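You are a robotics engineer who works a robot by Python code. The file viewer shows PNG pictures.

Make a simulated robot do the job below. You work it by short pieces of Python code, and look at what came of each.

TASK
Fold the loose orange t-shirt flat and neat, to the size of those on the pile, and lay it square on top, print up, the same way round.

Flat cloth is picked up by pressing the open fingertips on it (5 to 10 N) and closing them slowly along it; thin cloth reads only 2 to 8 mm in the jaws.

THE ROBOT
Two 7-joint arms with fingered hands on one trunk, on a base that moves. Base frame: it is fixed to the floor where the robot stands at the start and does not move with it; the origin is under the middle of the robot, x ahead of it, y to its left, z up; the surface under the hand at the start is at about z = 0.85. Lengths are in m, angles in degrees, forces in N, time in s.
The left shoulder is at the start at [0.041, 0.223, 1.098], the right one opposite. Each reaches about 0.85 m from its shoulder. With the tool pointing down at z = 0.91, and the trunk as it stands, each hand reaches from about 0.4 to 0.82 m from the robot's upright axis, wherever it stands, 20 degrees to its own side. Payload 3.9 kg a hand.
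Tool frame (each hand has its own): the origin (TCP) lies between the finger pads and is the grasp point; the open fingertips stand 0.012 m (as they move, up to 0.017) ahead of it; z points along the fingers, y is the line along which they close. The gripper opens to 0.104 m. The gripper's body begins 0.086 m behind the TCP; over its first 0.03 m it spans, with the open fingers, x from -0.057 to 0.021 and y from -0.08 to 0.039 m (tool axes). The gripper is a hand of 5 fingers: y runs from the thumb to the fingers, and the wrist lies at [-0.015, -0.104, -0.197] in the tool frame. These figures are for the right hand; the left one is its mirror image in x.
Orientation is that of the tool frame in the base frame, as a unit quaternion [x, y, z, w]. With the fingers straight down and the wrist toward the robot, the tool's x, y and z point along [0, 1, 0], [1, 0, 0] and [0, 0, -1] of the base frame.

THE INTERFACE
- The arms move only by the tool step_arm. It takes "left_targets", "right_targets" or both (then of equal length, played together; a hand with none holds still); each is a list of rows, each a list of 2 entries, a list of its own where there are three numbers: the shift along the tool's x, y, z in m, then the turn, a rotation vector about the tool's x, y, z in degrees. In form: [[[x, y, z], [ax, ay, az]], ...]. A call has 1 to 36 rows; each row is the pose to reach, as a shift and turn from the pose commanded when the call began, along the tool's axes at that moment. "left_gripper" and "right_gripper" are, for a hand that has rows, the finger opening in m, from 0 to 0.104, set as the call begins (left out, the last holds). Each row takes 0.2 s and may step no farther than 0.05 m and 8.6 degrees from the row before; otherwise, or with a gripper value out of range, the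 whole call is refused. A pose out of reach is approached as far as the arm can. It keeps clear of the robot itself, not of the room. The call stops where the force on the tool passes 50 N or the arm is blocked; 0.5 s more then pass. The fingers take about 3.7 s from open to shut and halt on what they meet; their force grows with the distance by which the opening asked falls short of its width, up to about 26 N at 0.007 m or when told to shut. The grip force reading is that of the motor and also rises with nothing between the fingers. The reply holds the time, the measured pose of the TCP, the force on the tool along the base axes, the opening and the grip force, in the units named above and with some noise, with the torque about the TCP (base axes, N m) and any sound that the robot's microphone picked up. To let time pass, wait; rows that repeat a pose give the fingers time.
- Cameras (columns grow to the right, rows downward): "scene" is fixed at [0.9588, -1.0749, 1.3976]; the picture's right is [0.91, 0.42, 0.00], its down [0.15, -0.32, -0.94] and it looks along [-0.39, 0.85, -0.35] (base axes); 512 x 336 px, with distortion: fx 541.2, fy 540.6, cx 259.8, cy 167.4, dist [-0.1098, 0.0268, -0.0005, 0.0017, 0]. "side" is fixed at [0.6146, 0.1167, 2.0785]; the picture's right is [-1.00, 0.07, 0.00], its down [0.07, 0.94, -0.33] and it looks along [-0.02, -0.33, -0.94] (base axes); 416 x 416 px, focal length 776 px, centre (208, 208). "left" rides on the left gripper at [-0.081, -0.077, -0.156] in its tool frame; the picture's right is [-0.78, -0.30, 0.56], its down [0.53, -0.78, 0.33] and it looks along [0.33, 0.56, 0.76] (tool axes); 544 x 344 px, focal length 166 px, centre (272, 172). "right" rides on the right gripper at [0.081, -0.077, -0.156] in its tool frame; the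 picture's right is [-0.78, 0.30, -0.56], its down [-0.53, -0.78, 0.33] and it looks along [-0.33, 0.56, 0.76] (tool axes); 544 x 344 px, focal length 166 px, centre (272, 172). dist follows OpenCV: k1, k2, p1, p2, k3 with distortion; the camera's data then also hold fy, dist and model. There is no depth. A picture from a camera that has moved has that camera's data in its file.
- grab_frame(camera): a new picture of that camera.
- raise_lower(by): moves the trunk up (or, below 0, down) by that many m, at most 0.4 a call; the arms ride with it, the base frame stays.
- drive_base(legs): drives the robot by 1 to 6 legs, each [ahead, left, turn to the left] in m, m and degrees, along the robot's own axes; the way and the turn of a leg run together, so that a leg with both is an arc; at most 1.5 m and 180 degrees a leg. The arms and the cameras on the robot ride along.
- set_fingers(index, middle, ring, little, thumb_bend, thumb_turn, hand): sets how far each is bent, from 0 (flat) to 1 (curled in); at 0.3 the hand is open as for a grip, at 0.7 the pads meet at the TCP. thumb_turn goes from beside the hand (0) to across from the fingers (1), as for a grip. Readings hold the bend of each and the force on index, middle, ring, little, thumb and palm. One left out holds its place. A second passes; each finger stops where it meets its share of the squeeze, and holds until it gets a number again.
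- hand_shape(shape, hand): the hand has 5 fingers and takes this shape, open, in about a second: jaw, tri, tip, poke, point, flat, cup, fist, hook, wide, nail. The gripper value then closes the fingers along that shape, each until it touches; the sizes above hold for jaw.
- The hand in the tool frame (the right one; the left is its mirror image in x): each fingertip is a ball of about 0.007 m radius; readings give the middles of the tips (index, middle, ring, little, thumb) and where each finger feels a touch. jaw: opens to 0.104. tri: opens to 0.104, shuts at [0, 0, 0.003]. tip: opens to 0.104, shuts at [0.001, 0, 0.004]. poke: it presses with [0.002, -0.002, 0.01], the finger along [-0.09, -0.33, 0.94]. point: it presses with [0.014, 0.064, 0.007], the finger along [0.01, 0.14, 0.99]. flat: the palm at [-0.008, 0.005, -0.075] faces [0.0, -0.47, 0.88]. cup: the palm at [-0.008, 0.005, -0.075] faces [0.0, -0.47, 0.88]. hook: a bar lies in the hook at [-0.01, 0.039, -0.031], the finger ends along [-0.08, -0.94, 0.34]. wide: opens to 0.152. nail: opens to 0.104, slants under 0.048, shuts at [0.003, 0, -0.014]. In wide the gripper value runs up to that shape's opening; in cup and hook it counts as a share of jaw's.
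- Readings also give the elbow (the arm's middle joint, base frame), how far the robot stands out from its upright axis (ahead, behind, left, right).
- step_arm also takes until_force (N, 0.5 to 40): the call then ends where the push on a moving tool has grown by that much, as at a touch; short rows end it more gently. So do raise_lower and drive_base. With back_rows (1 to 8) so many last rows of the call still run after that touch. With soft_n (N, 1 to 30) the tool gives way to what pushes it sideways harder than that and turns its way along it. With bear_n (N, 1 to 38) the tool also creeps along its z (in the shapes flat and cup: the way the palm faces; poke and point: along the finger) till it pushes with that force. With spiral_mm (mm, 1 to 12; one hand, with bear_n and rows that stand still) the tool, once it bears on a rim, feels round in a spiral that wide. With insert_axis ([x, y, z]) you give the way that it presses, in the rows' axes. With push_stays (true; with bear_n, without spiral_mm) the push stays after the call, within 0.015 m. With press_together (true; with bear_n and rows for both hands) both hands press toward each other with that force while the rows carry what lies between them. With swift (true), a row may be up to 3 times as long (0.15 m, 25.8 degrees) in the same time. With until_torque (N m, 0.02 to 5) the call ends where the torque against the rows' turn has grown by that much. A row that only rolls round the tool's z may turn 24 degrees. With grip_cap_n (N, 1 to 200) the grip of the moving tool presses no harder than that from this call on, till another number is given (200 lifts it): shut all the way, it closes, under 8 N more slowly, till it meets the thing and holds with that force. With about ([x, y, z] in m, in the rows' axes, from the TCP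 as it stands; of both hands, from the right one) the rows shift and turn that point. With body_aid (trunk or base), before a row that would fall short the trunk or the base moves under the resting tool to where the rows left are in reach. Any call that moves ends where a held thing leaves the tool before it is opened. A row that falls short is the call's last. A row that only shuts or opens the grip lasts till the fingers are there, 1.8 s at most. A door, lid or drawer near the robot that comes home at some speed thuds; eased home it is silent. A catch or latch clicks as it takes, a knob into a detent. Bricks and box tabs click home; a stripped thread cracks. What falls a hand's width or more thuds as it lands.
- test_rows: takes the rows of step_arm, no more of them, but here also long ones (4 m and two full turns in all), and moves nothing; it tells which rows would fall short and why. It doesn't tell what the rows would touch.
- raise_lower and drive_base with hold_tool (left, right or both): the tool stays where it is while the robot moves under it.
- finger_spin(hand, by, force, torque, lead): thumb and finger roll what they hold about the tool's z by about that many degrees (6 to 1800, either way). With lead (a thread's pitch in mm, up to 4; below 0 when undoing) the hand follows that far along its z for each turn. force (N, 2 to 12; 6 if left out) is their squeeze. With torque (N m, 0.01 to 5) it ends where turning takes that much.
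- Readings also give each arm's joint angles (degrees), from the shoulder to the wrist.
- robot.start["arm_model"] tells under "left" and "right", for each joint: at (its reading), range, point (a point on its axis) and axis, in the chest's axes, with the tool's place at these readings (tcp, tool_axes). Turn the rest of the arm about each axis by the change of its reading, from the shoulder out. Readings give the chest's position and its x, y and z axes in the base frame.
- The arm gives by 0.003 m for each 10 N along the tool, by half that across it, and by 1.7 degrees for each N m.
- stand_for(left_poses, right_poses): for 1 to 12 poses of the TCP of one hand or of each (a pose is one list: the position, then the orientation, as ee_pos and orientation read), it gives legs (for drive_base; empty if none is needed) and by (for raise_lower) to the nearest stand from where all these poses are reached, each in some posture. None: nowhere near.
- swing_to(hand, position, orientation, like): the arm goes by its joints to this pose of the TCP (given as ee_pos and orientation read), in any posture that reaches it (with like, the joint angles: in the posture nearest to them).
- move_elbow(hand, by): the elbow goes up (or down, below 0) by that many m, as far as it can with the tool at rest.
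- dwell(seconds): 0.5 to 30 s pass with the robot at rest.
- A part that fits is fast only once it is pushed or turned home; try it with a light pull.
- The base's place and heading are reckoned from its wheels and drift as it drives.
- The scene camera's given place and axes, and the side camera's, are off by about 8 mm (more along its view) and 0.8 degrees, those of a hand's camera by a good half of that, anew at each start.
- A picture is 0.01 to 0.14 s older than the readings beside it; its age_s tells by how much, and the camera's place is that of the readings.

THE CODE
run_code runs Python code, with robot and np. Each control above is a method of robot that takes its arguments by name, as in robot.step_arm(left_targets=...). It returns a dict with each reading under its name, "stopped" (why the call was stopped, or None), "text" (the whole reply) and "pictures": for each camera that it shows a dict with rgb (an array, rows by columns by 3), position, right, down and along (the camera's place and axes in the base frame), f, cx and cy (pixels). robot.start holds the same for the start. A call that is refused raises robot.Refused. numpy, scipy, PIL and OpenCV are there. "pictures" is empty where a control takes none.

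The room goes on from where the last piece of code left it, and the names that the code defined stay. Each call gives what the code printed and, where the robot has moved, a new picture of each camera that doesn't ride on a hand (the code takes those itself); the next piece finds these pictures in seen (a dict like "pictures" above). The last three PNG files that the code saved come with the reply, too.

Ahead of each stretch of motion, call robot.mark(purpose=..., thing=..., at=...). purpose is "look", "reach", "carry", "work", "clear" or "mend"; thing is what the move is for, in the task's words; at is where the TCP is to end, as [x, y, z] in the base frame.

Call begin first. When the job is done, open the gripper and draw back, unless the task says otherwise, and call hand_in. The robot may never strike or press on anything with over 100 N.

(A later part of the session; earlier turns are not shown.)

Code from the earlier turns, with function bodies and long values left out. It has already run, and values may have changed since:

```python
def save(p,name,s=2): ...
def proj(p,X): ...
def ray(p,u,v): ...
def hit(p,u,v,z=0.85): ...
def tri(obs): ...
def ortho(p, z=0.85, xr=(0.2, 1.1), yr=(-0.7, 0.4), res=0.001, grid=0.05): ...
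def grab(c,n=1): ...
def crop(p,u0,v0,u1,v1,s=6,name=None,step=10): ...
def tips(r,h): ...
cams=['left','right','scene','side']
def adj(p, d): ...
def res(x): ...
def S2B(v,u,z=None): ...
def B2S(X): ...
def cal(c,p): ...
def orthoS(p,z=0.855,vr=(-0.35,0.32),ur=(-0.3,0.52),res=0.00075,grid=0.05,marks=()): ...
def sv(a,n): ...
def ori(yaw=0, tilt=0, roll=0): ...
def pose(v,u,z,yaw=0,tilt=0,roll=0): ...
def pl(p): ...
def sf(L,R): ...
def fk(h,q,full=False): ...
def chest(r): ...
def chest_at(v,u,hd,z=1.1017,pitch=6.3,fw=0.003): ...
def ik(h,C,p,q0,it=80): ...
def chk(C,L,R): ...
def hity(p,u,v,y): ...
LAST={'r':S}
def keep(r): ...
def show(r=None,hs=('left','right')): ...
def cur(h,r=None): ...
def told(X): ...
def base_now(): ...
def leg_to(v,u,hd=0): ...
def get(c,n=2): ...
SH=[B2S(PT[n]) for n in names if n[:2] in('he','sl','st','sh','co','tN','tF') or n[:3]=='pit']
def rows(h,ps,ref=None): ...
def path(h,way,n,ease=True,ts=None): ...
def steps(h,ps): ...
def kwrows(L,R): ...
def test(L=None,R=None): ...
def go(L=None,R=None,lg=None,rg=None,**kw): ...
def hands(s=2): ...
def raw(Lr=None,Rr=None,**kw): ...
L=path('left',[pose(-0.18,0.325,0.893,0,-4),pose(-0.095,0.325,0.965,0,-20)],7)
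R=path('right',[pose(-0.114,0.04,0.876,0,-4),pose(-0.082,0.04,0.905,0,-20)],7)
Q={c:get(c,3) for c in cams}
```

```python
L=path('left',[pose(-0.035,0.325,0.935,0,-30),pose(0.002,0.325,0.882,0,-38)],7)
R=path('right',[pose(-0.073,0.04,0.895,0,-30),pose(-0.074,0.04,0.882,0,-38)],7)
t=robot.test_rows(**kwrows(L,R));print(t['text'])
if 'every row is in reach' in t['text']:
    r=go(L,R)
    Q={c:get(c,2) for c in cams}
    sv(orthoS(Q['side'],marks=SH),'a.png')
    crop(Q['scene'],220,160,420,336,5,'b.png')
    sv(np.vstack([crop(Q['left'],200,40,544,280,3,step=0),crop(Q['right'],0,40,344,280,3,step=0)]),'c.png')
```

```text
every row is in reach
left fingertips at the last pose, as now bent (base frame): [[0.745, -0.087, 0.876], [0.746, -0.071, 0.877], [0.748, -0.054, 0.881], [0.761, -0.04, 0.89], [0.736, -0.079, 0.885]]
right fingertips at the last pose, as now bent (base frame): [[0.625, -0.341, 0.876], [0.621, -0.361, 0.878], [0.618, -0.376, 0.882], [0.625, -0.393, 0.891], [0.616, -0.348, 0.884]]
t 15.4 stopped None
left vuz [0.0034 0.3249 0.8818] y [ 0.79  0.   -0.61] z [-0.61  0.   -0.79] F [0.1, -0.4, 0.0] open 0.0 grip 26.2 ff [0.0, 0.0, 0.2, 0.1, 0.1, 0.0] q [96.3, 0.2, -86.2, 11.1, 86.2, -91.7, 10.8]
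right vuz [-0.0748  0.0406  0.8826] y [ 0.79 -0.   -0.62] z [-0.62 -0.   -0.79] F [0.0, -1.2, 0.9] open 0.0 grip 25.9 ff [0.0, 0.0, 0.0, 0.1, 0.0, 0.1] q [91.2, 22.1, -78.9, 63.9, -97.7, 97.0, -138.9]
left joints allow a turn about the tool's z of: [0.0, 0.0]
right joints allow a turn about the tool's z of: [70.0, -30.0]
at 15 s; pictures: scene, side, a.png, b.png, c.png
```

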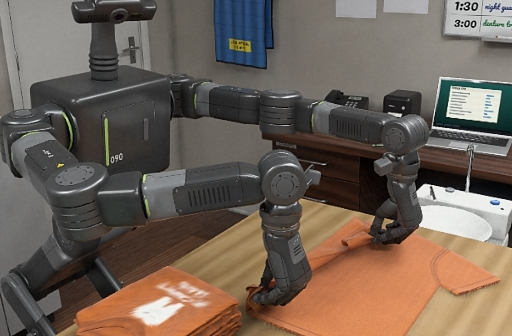

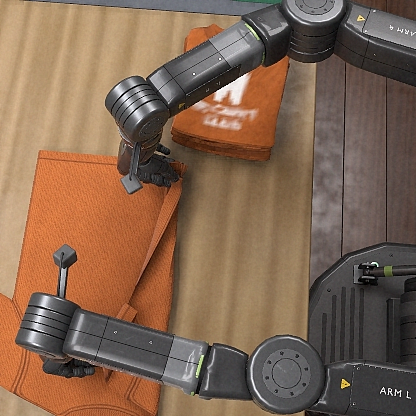

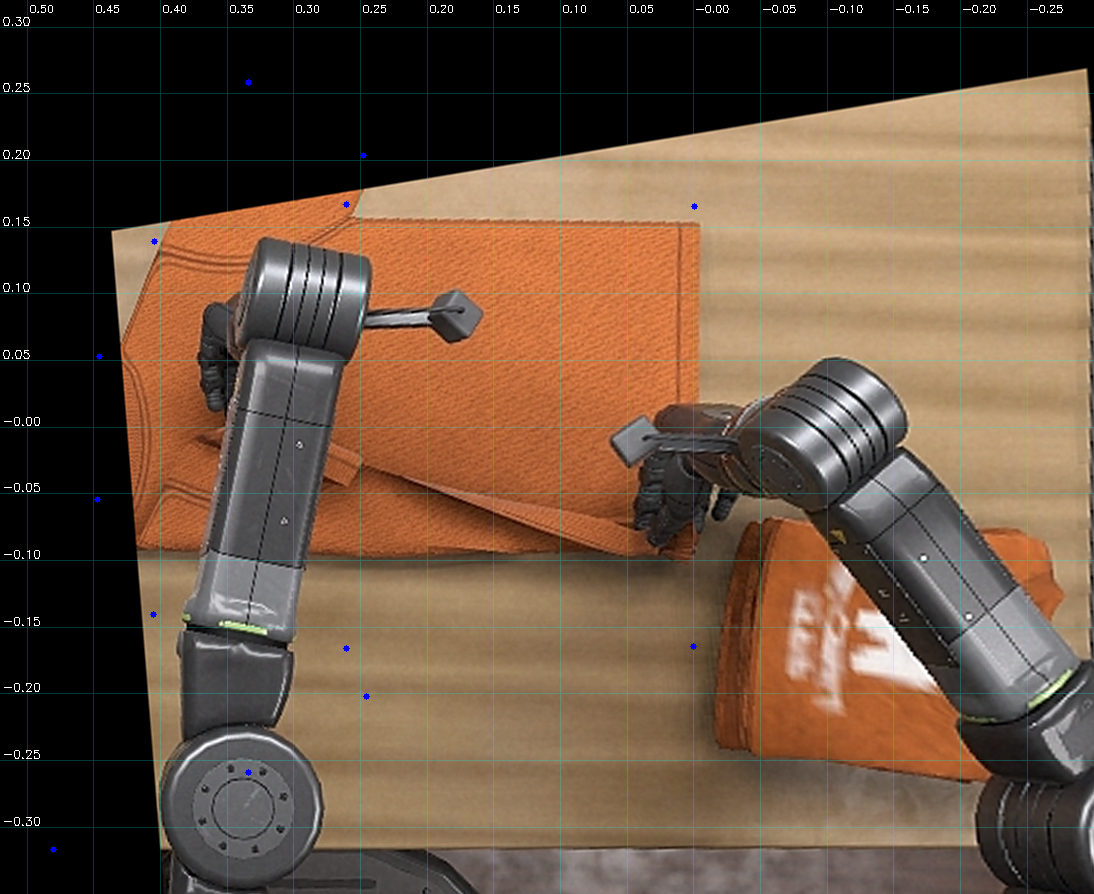

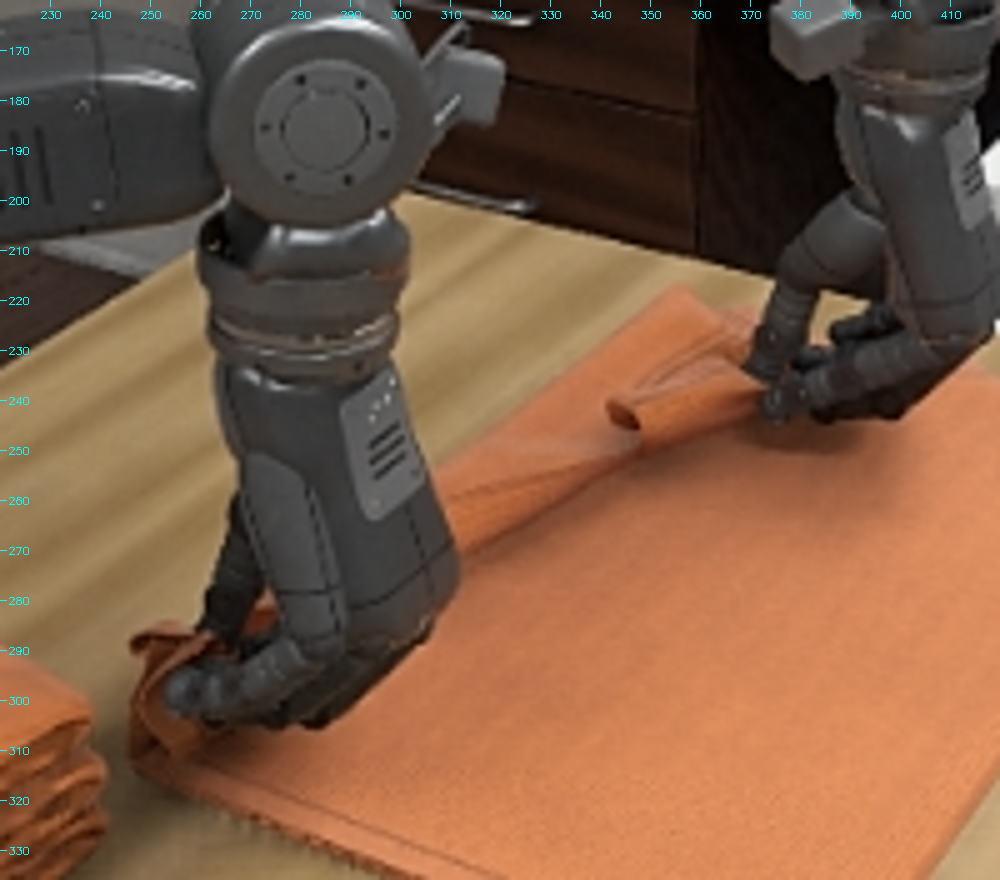

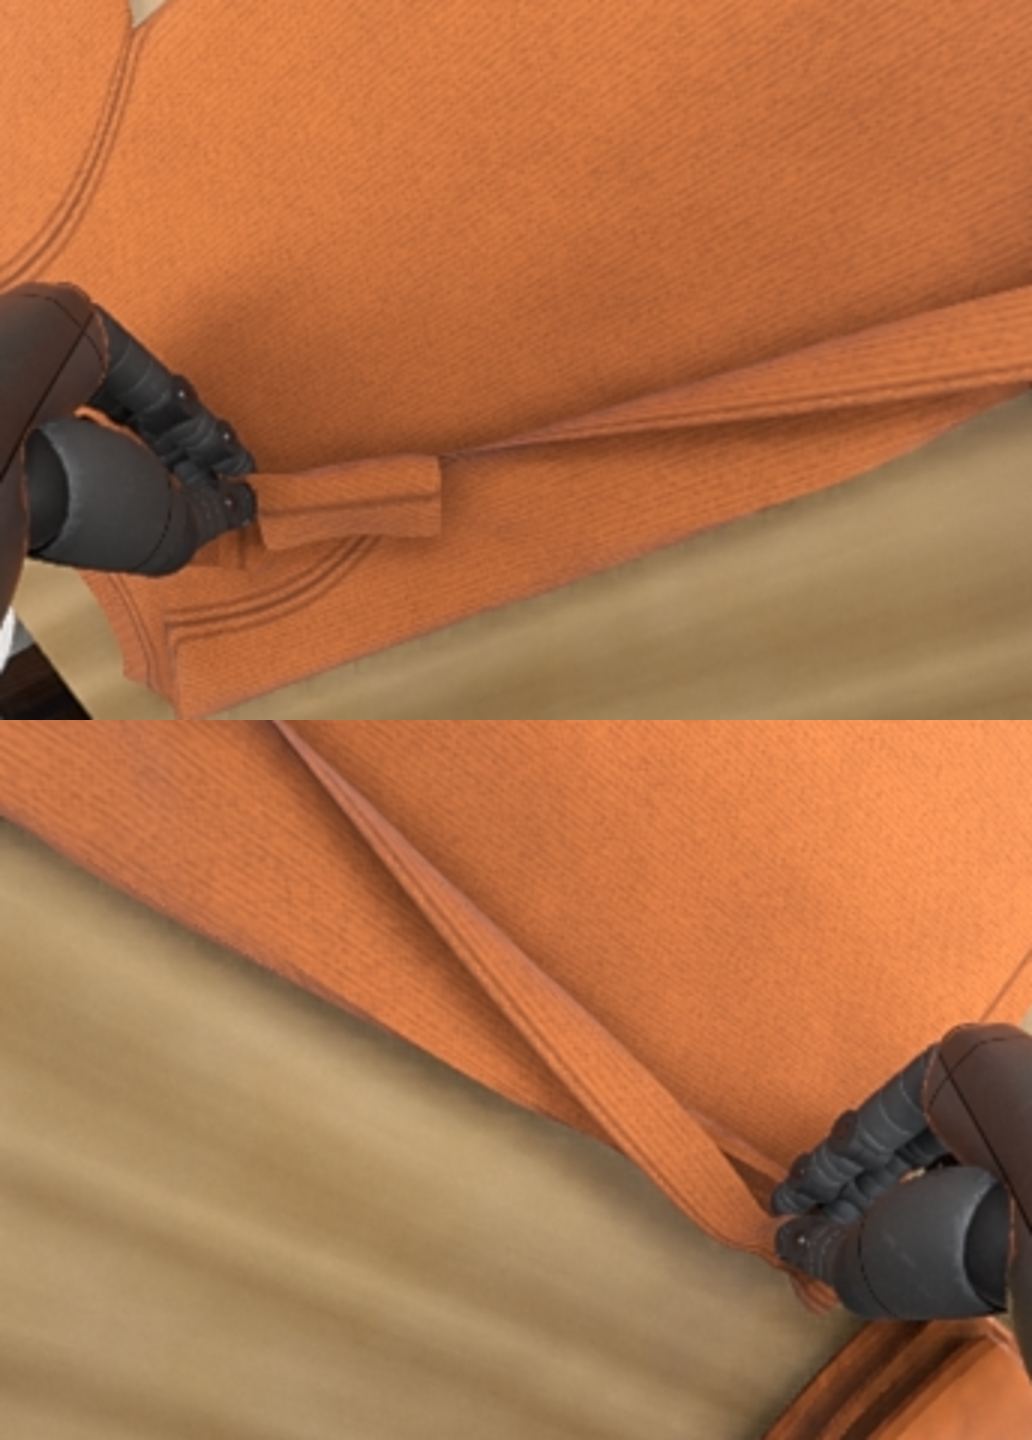

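```python
robot.mark(purpose='clear',thing='near side of the loose orange t-shirt',at=told(S2B(0.03,0.325,0.885)))
L=path('left',[pose(0.025,0.325,0.884,0,-18)],7,ease=False)
R=path('right',[pose(-0.052,0.04,0.884,0,-18)],7,ease=False)
r=go(L,R,lg=0.04,rg=0.04)
def look(n=2):
    global Q
    Q={c:get(c,n) for c in cams}
    sv(orthoS(Q['side'],marks=SH),'a.png')
    crop(Q['scene'],220,160,420,336,5,'b.png')
    sv(np.vstack([crop(Q['left'],200,40,544,280,3,step=0),crop(Q['right'],0,40,344,280,3,step=0)]),'c.png')
look()
```

```text
t 18.0 stopped None
left vuz [0.0227 0.3254 0.8843] y [ 0.95 -0.   -0.31] z [-0.31 -0.   -0.95] F [0.1, 0.0, -0.1] open 0.0408 grip 0.1 ff [0.1, 0.0, 0.0, 0.0, 0.0, 0.0] q [97.2, 21.7, -90.1, 56.8, 79.5, -75.1, 36.3]
right vuz [-0.0521  0.0403  0.8843] y [ 0.95  0.   -0.31] z [-0.31  0.   -0.95] F [-0.5, -0.7, 0.2] open 0.0396 grip 0.1 ff [0.1, 0.0, 0.1, 0.0, 0.0, 0.0] q [90.8, 30.1, -79.7, 82.3, -110.5, 84.7, -128.6]
left joints allow a turn about the tool's z of: [50.0, -60.0]
right joints allow a turn about the tool's z of: [90.0, -30.0]
at 18 s; pictures: scene, side, a.png, b.png, c.png
```

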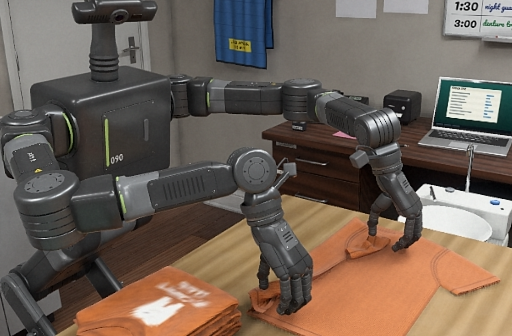

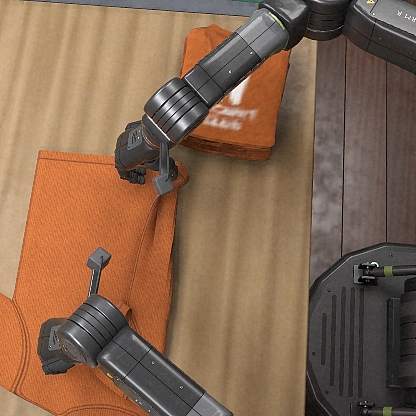

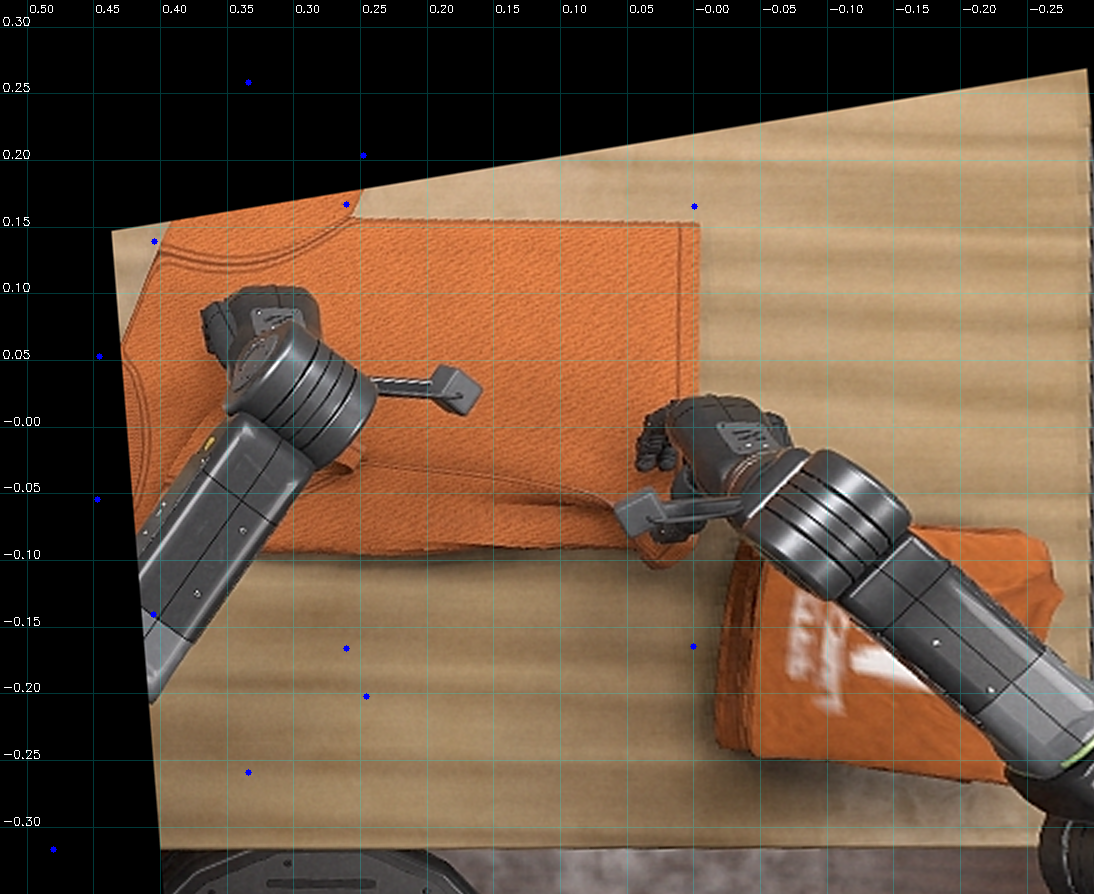

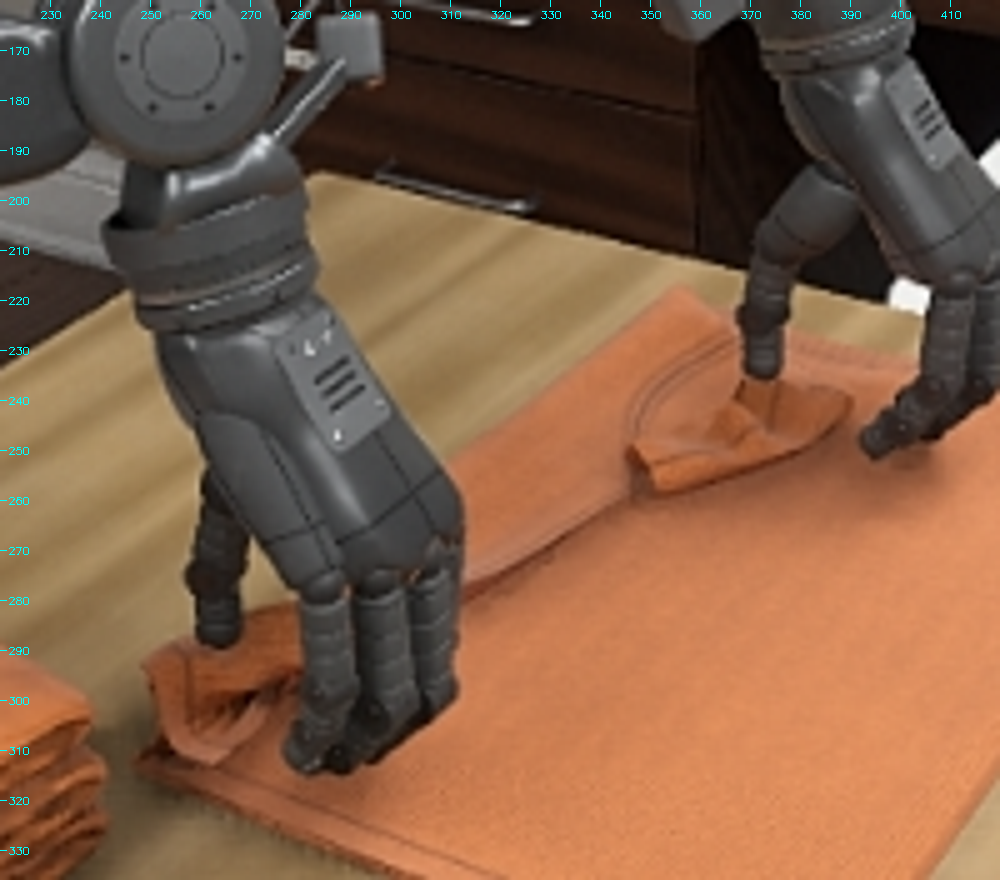

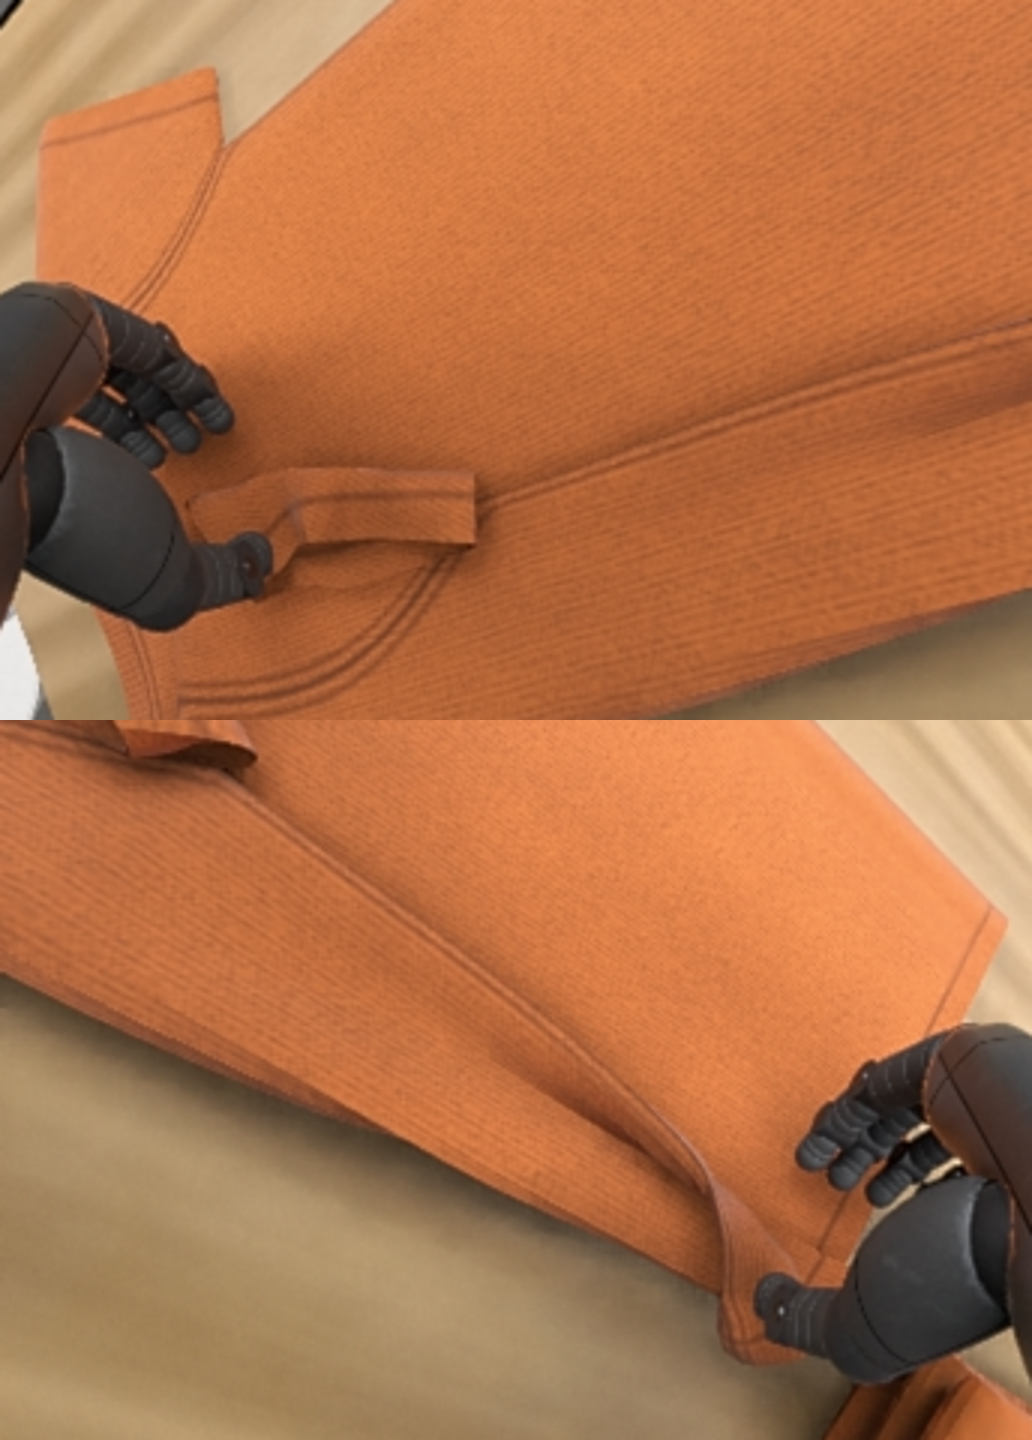

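```python
Q={c:get(c,4) for c in cams}
sv(np.hstack([orthoS(Q['left'],z=0.868,vr=(-0.13,0.09),ur=(0.2,0.45),res=0.0004,grid=0.02),orthoS(Q['right'],z=0.868,vr=(-0.13,0.09),ur=(-0.03,0.2),res=0.0004,grid=0.02)]),'a.png')
sv(np.hstack([crop(Q['scene'],335,215,405,275,9),crop(Q['scene'],240,265,310,325,9)]),'b.png')
sv(np.hstack([crop(Q['left'],245,170,375,280,5),crop(Q['right'],190,160,300,270,5)]),'c.png')
def tipsS(h,r=None):
    r=r or LAST['r'];p,R=cur(h,r);return np.array([B2S(p+R@np.array(t)) for t in r[h+'_fingertips']])
print(np.round(tipsS('left'),3));print(np.round(tipsS('right'),3))
```

```text
[[ 0.047  0.319  0.872]
 [ 0.047  0.336  0.873]
 [ 0.049  0.352  0.876]
 [ 0.055  0.368  0.887]
 [-0.005  0.326  0.891]]
[[-0.027  0.047  0.872]
 [-0.028  0.029  0.872]
 [-0.027  0.012  0.877]
 [-0.021 -0.001  0.887]
 [-0.08   0.041  0.89 ]]
at 18 s; pictures: a.png, b.png, c.png
```

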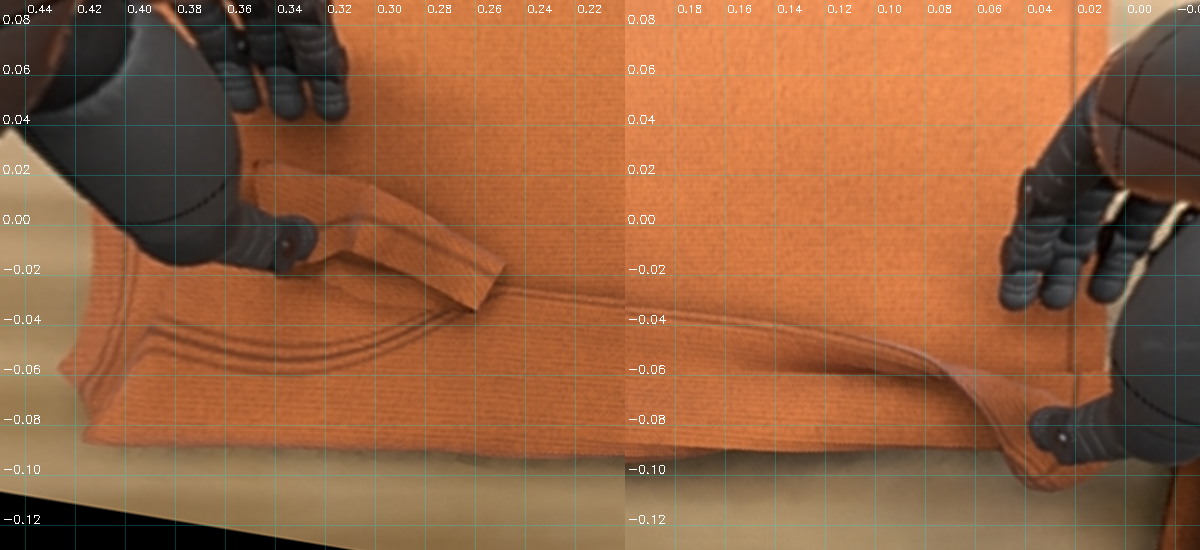

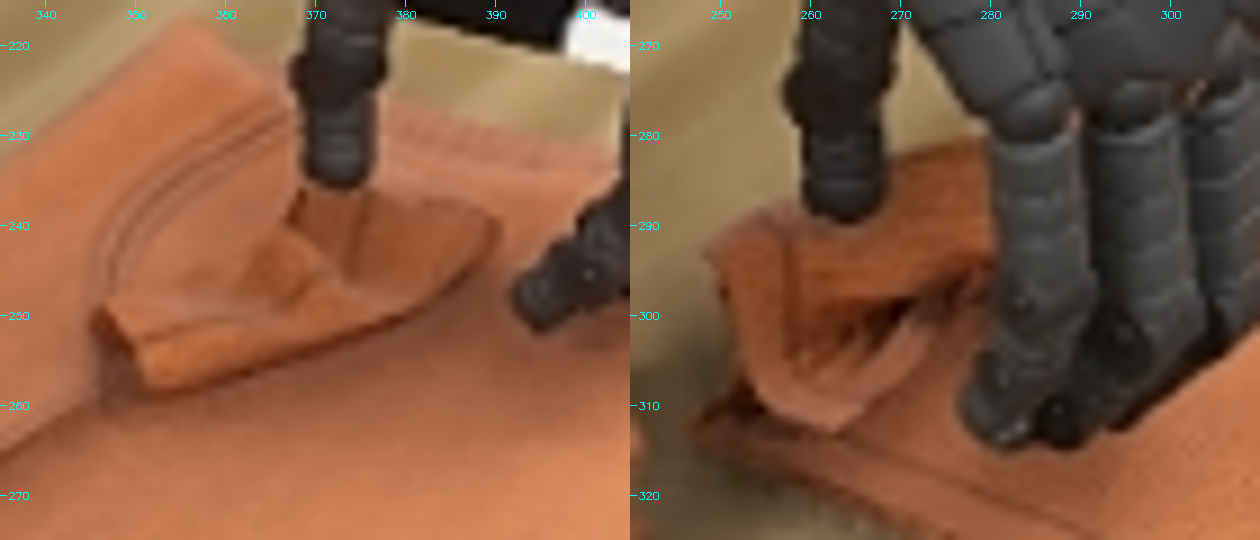

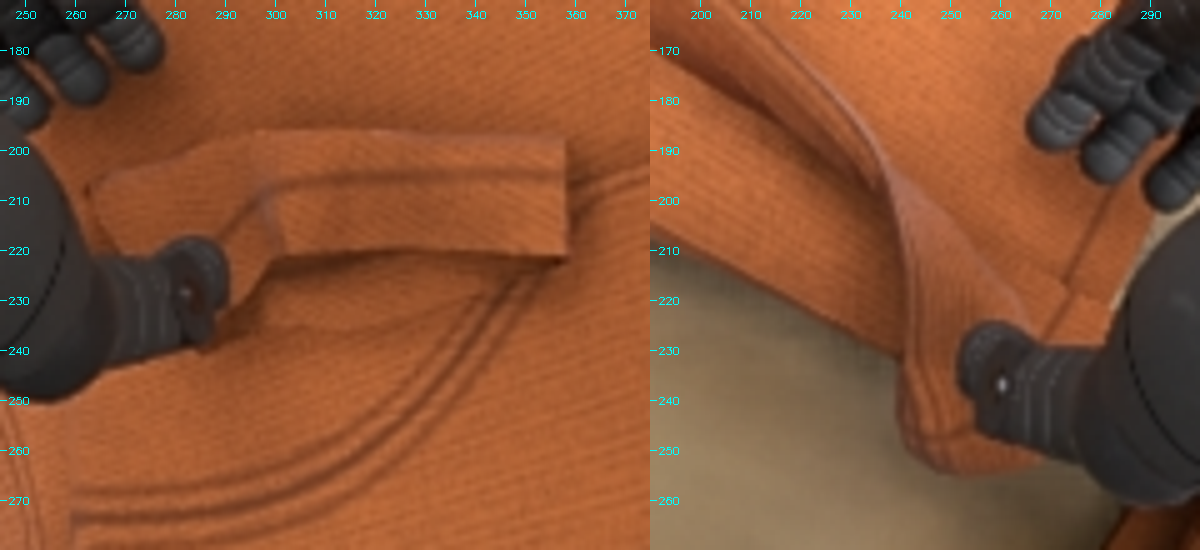

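```python
X,e=tri([(Q['right'],247,254),(Q['scene'],248.5,292.5)]);print('hem corner',np.round(B2S(X),3),e)
X,e=tri([(Q['left'],358,222),(Q['scene'],346,249)]);print('cuff low free',np.round(B2S(X),3),e)
X,e=tri([(Q['left'],358,198),(Q['scene'],351,258)]);print('cuff low apex',np.round(B2S(X),3),e)
X,e=tri([(Q['left'],300,222),(Q['scene'],366,240.5)]);print('cuff mid free',np.round(B2S(X),3),e)
X,e=tri([(Q['left'],263,207),(Q['scene'],390,239)]);print('cuff top apex',np.round(B2S(X),3),e)
def by_thumb(v,u,z,w,yaw=0,tilt=0,roll=0):
    R=ori(yaw,tilt,roll);return (S2B(v,u,z)-R@np.array([0,-(w/2+0.0072),0.003]),R)
def by_fingers(v,u,z,w,yaw=0,tilt=0,roll=0):
    R=ori(yaw,tilt,roll);return (S2B(v,u,z)-R@np.array([0,(w/2+0.0072),0.004]),R)
robot.mark(purpose='work',thing='stroke the curled cuff and hem corner of the t-shirt flat',at=told(by_thumb(-0.04,0.305,0.885,0.06,0,12)[0]))
L=path('left',[by_thumb(-0.02,0.318,0.902,0.05,0,-3),by_thumb(-0.042,0.308,0.888,0.06,0,12)],6)
R=path('right',[by_thumb(-0.10,0.038,0.902,0.05,0,-3),by_thumb(-0.125,0.034,0.888,0.06,0,12)],6)
t=robot.test_rows(**kwrows(L,R));print(t['text'],steps('left',L),steps('right',R))
if 'every row is in reach' in t['text']:
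    r=go(L,R,lg=0.06,rg=0.06);look()
    print(np.round(tipsS('left'),3));print(np.round(tipsS('right'),3))
```

```text
hem corner [-0.107  0.031  0.871] [array([-0. ,  1.5]), array([0.8, 0.3])]
cuff low free [-0.034  0.26   0.874] [array([0.1, 0.1]), array([0.1, 0. ])]
cuff low apex [-0.016  0.248  0.864] [array([0.6, 0.4]), array([0.4, 0. ])]
cuff mid free [-0.011  0.309  0.877] [array([1.3, 0.9]), array([ 0.8, -0. ])]
cuff top apex [0.025 0.343 0.875] [array([-0.3, -0.2]), array([-0.2,  0.1])]
every row is in reach
left fingertips at the last pose, as now bent (base frame): [[0.761, -0.107, 0.9], [0.764, -0.09, 0.9], [0.766, -0.074, 0.904], [0.768, -0.058, 0.916], [0.709, -0.092, 0.889]]
right fingertips at the last pose, as now bent (base frame): [[0.636, -0.352, 0.9], [0.633, -0.369, 0.9], [0.629, -0.385, 0.904], [0.627, -0.399, 0.916], [0.582, -0.349, 0.89]] (np.float64(0.009), np.float64(6.3)) (np.float64(0.009), np.float64(6.4))
t 19.6 stopped None
left vuz [-0.0061  0.3074  0.8982] y [ 0.98 -0.    0.21] z [ 0.21 -0.   -0.98] F [0.1, 0.2, -0.1] open 0.0592 grip 0.0 ff [0.0, 0.0, 0.0, 0.0, 0.0, 0.0] q [96.9, 37.0, -95.5, 97.8, 43.2, -64.6, 73.9]
right vuz [-0.0891  0.0337  0.8987] y [ 0.98 -0.01  0.21] z [ 0.21 -0.   -0.98] F [0.3, 0.4, -0.2] open 0.0584 grip 0.0 ff [0.0, 0.0, 0.0, 0.1, 0.1, 0.0] q [86.8, 43.8, -83.8, 117.6, -144.0, 79.6, -102.8]
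left joints allow a turn about the tool's z of: [140.0, -140.0]
right joints allow a turn about the tool's z of: [300.0, -50.0]
[[ 0.031  0.301  0.902]
 [ 0.031  0.319  0.902]
 [ 0.03   0.334  0.906]
 [ 0.03   0.349  0.918]
 [-0.043  0.308  0.887]]
[[-0.052  0.039  0.902]
 [-0.052  0.022  0.903]
 [-0.052  0.006  0.906]
 [-0.053 -0.01   0.918]
 [-0.125  0.034  0.888]]
at 20 s; pictures: scene, side, a.png, b.png, c.png
```

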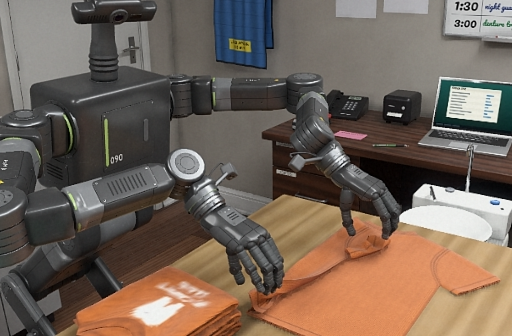

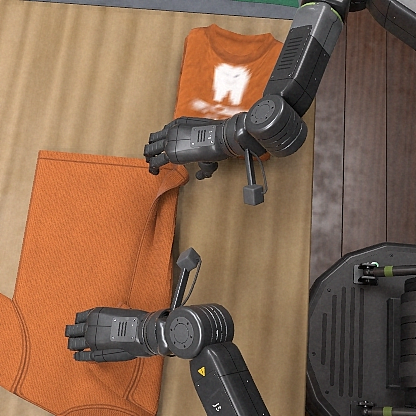

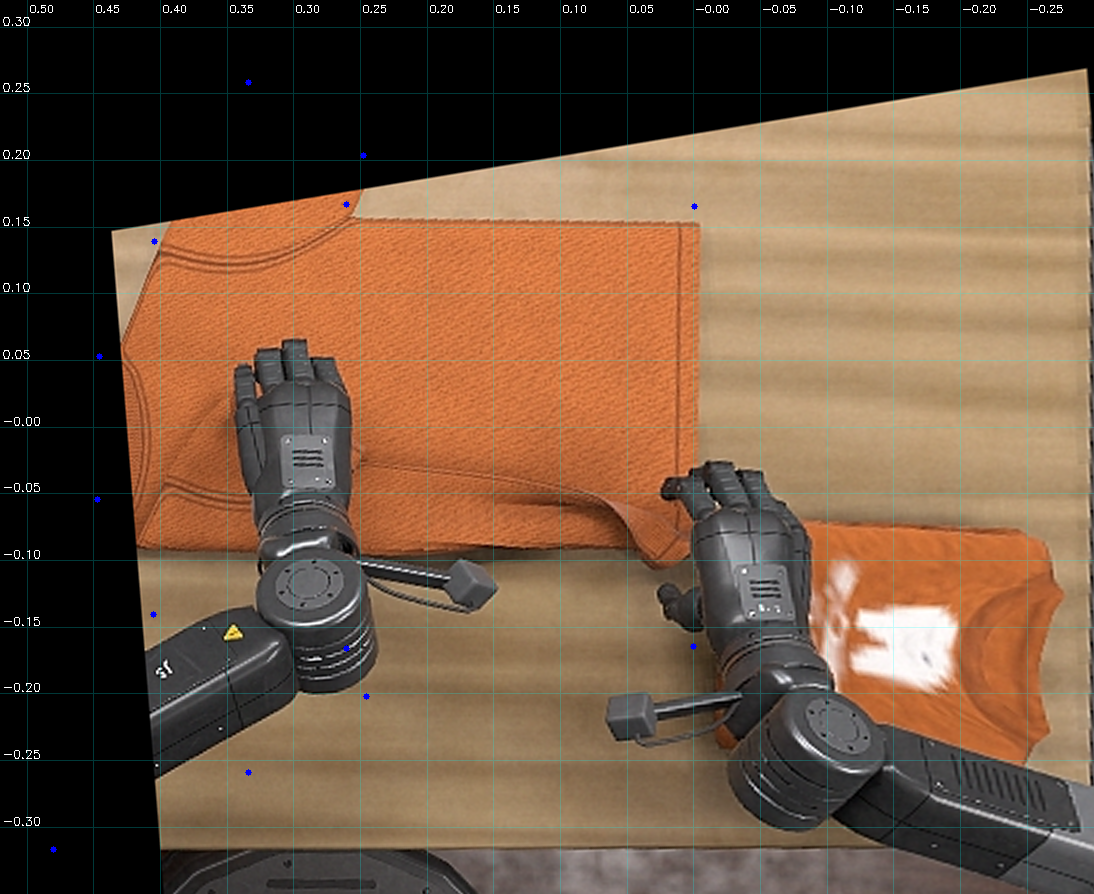

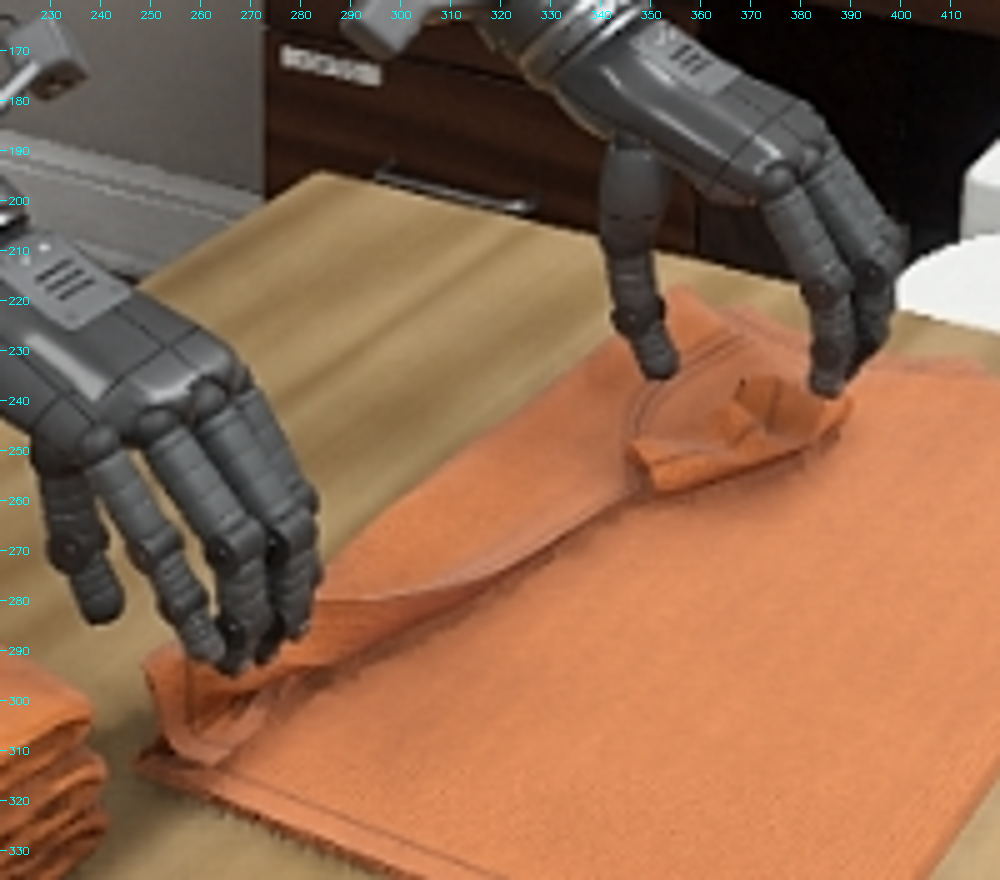

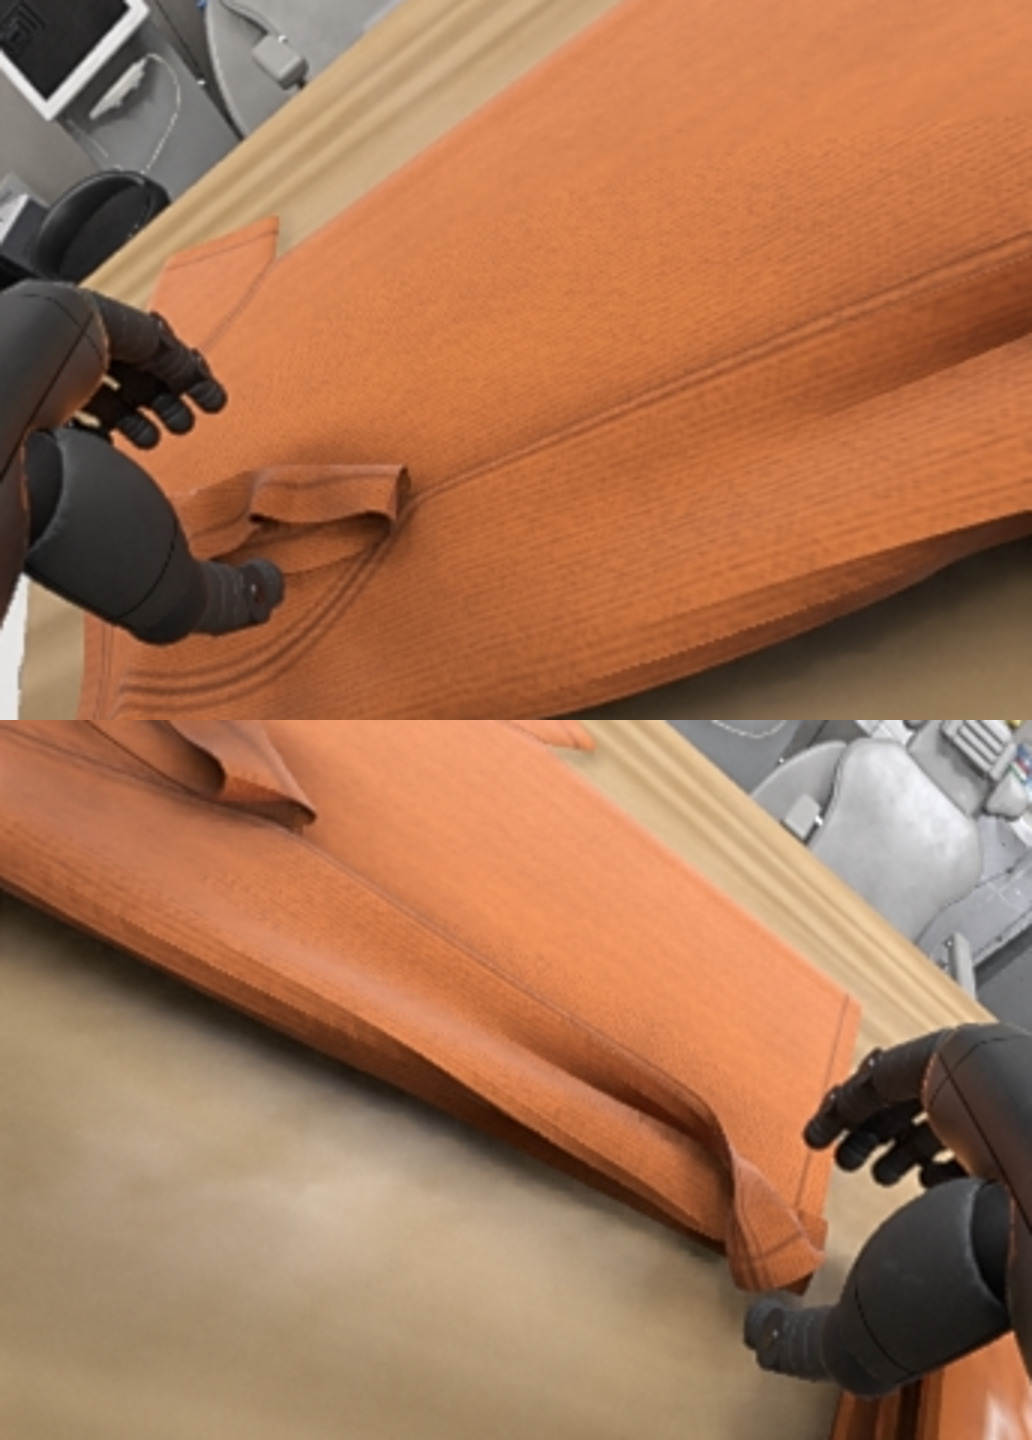

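```python
Lw=[by_thumb(-0.035,0.306,0.870,0.06,0,12),by_thumb(-0.01,0.305,0.870,0.06,0,12),by_thumb(0.02,0.305,0.869,0.06,0,12),by_thumb(0.05,0.305,0.868,0.06,0,12),by_thumb(0.08,0.305,0.869,0.06,0,12)]
Rw=[by_thumb(-0.122,0.036,0.868,0.06,0,12),by_thumb(-0.102,0.034,0.877,0.06,0,12),by_thumb(-0.07,0.03,0.877,0.06,0,12),by_thumb(-0.04,0.026,0.869,0.06,0,12),by_thumb(-0.003,0.022,0.868,0.06,0,12)]
ts=[0,0.2,0.4,0.6,0.8,1.0]
L=path('left',Lw,15,ease=False,ts=ts);R=path('right',Rw,15,ease=False,ts=ts)
t=robot.test_rows(**kwrows(L,R));print(t['text'],steps('left',L),steps('right',R))
if 'every row is in reach' in t['text']:
    robot.mark(purpose='work',thing='stroke the curled cuff and hem corner of the t-shirt flat',at=told(Lw[-1][0]))
    r=go(L,R);look()
    print(np.round(tipsS('left'),3));print(np.round(tipsS('right'),3))
```

```text
every row is in reach
left fingertips at the last pose, as now bent (base frame): [[0.891, -0.13, 0.883], [0.893, -0.113, 0.883], [0.895, -0.097, 0.887], [0.898, -0.082, 0.9], [0.819, -0.112, 0.869]]
right fingertips at the last pose, as now bent (base frame): [[0.764, -0.384, 0.882], [0.761, -0.401, 0.882], [0.759, -0.418, 0.887], [0.756, -0.432, 0.899], [0.691, -0.378, 0.868]] (np.float64(0.01), np.float64(0.1)) (np.float64(0.013), np.float64(0.2))
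t 23.7 stopped None
left vuz [0.1163 0.3061 0.8788] y [ 0.98 -0.    0.21] z [ 0.21  0.   -0.98] F [-0.1, 0.1, -0.3] open 0.0592 grip 0.0 ff [0.0, 0.0, 0.1, 0.1, 0.0, 0.0] q [93.9, 21.0, -95.1, 59.8, 52.2, -48.8, 55.6]
right vuz [0.0331 0.0223 0.8782] y [0.98 0.   0.21] z [ 0.21  0.   -0.98] F [0.0, 0.9, 0.2] open 0.0588 grip 0.0 ff [0.0, 0.0, 0.0, 0.1, 0.0, 0.0] q [86.6, 34.8, -84.2, 88.0, -140.7, 62.7, -116.3]
left joints allow a turn about the tool's z of: [60.0, -60.0]
right joints allow a turn about the tool's z of: [110.0, -30.0]
[[0.154 0.3   0.883]
 [0.154 0.318 0.883]
 [0.152 0.333 0.887]
 [0.153 0.348 0.899]
 [0.08  0.307 0.868]]
[[ 0.07   0.028  0.882]
 [ 0.07   0.011  0.883]
 [ 0.07  -0.005  0.886]
 [ 0.07  -0.021  0.898]
 [-0.003  0.022  0.868]]
at 24 s; pictures: scene, side, a.png, b.png, c.png
```

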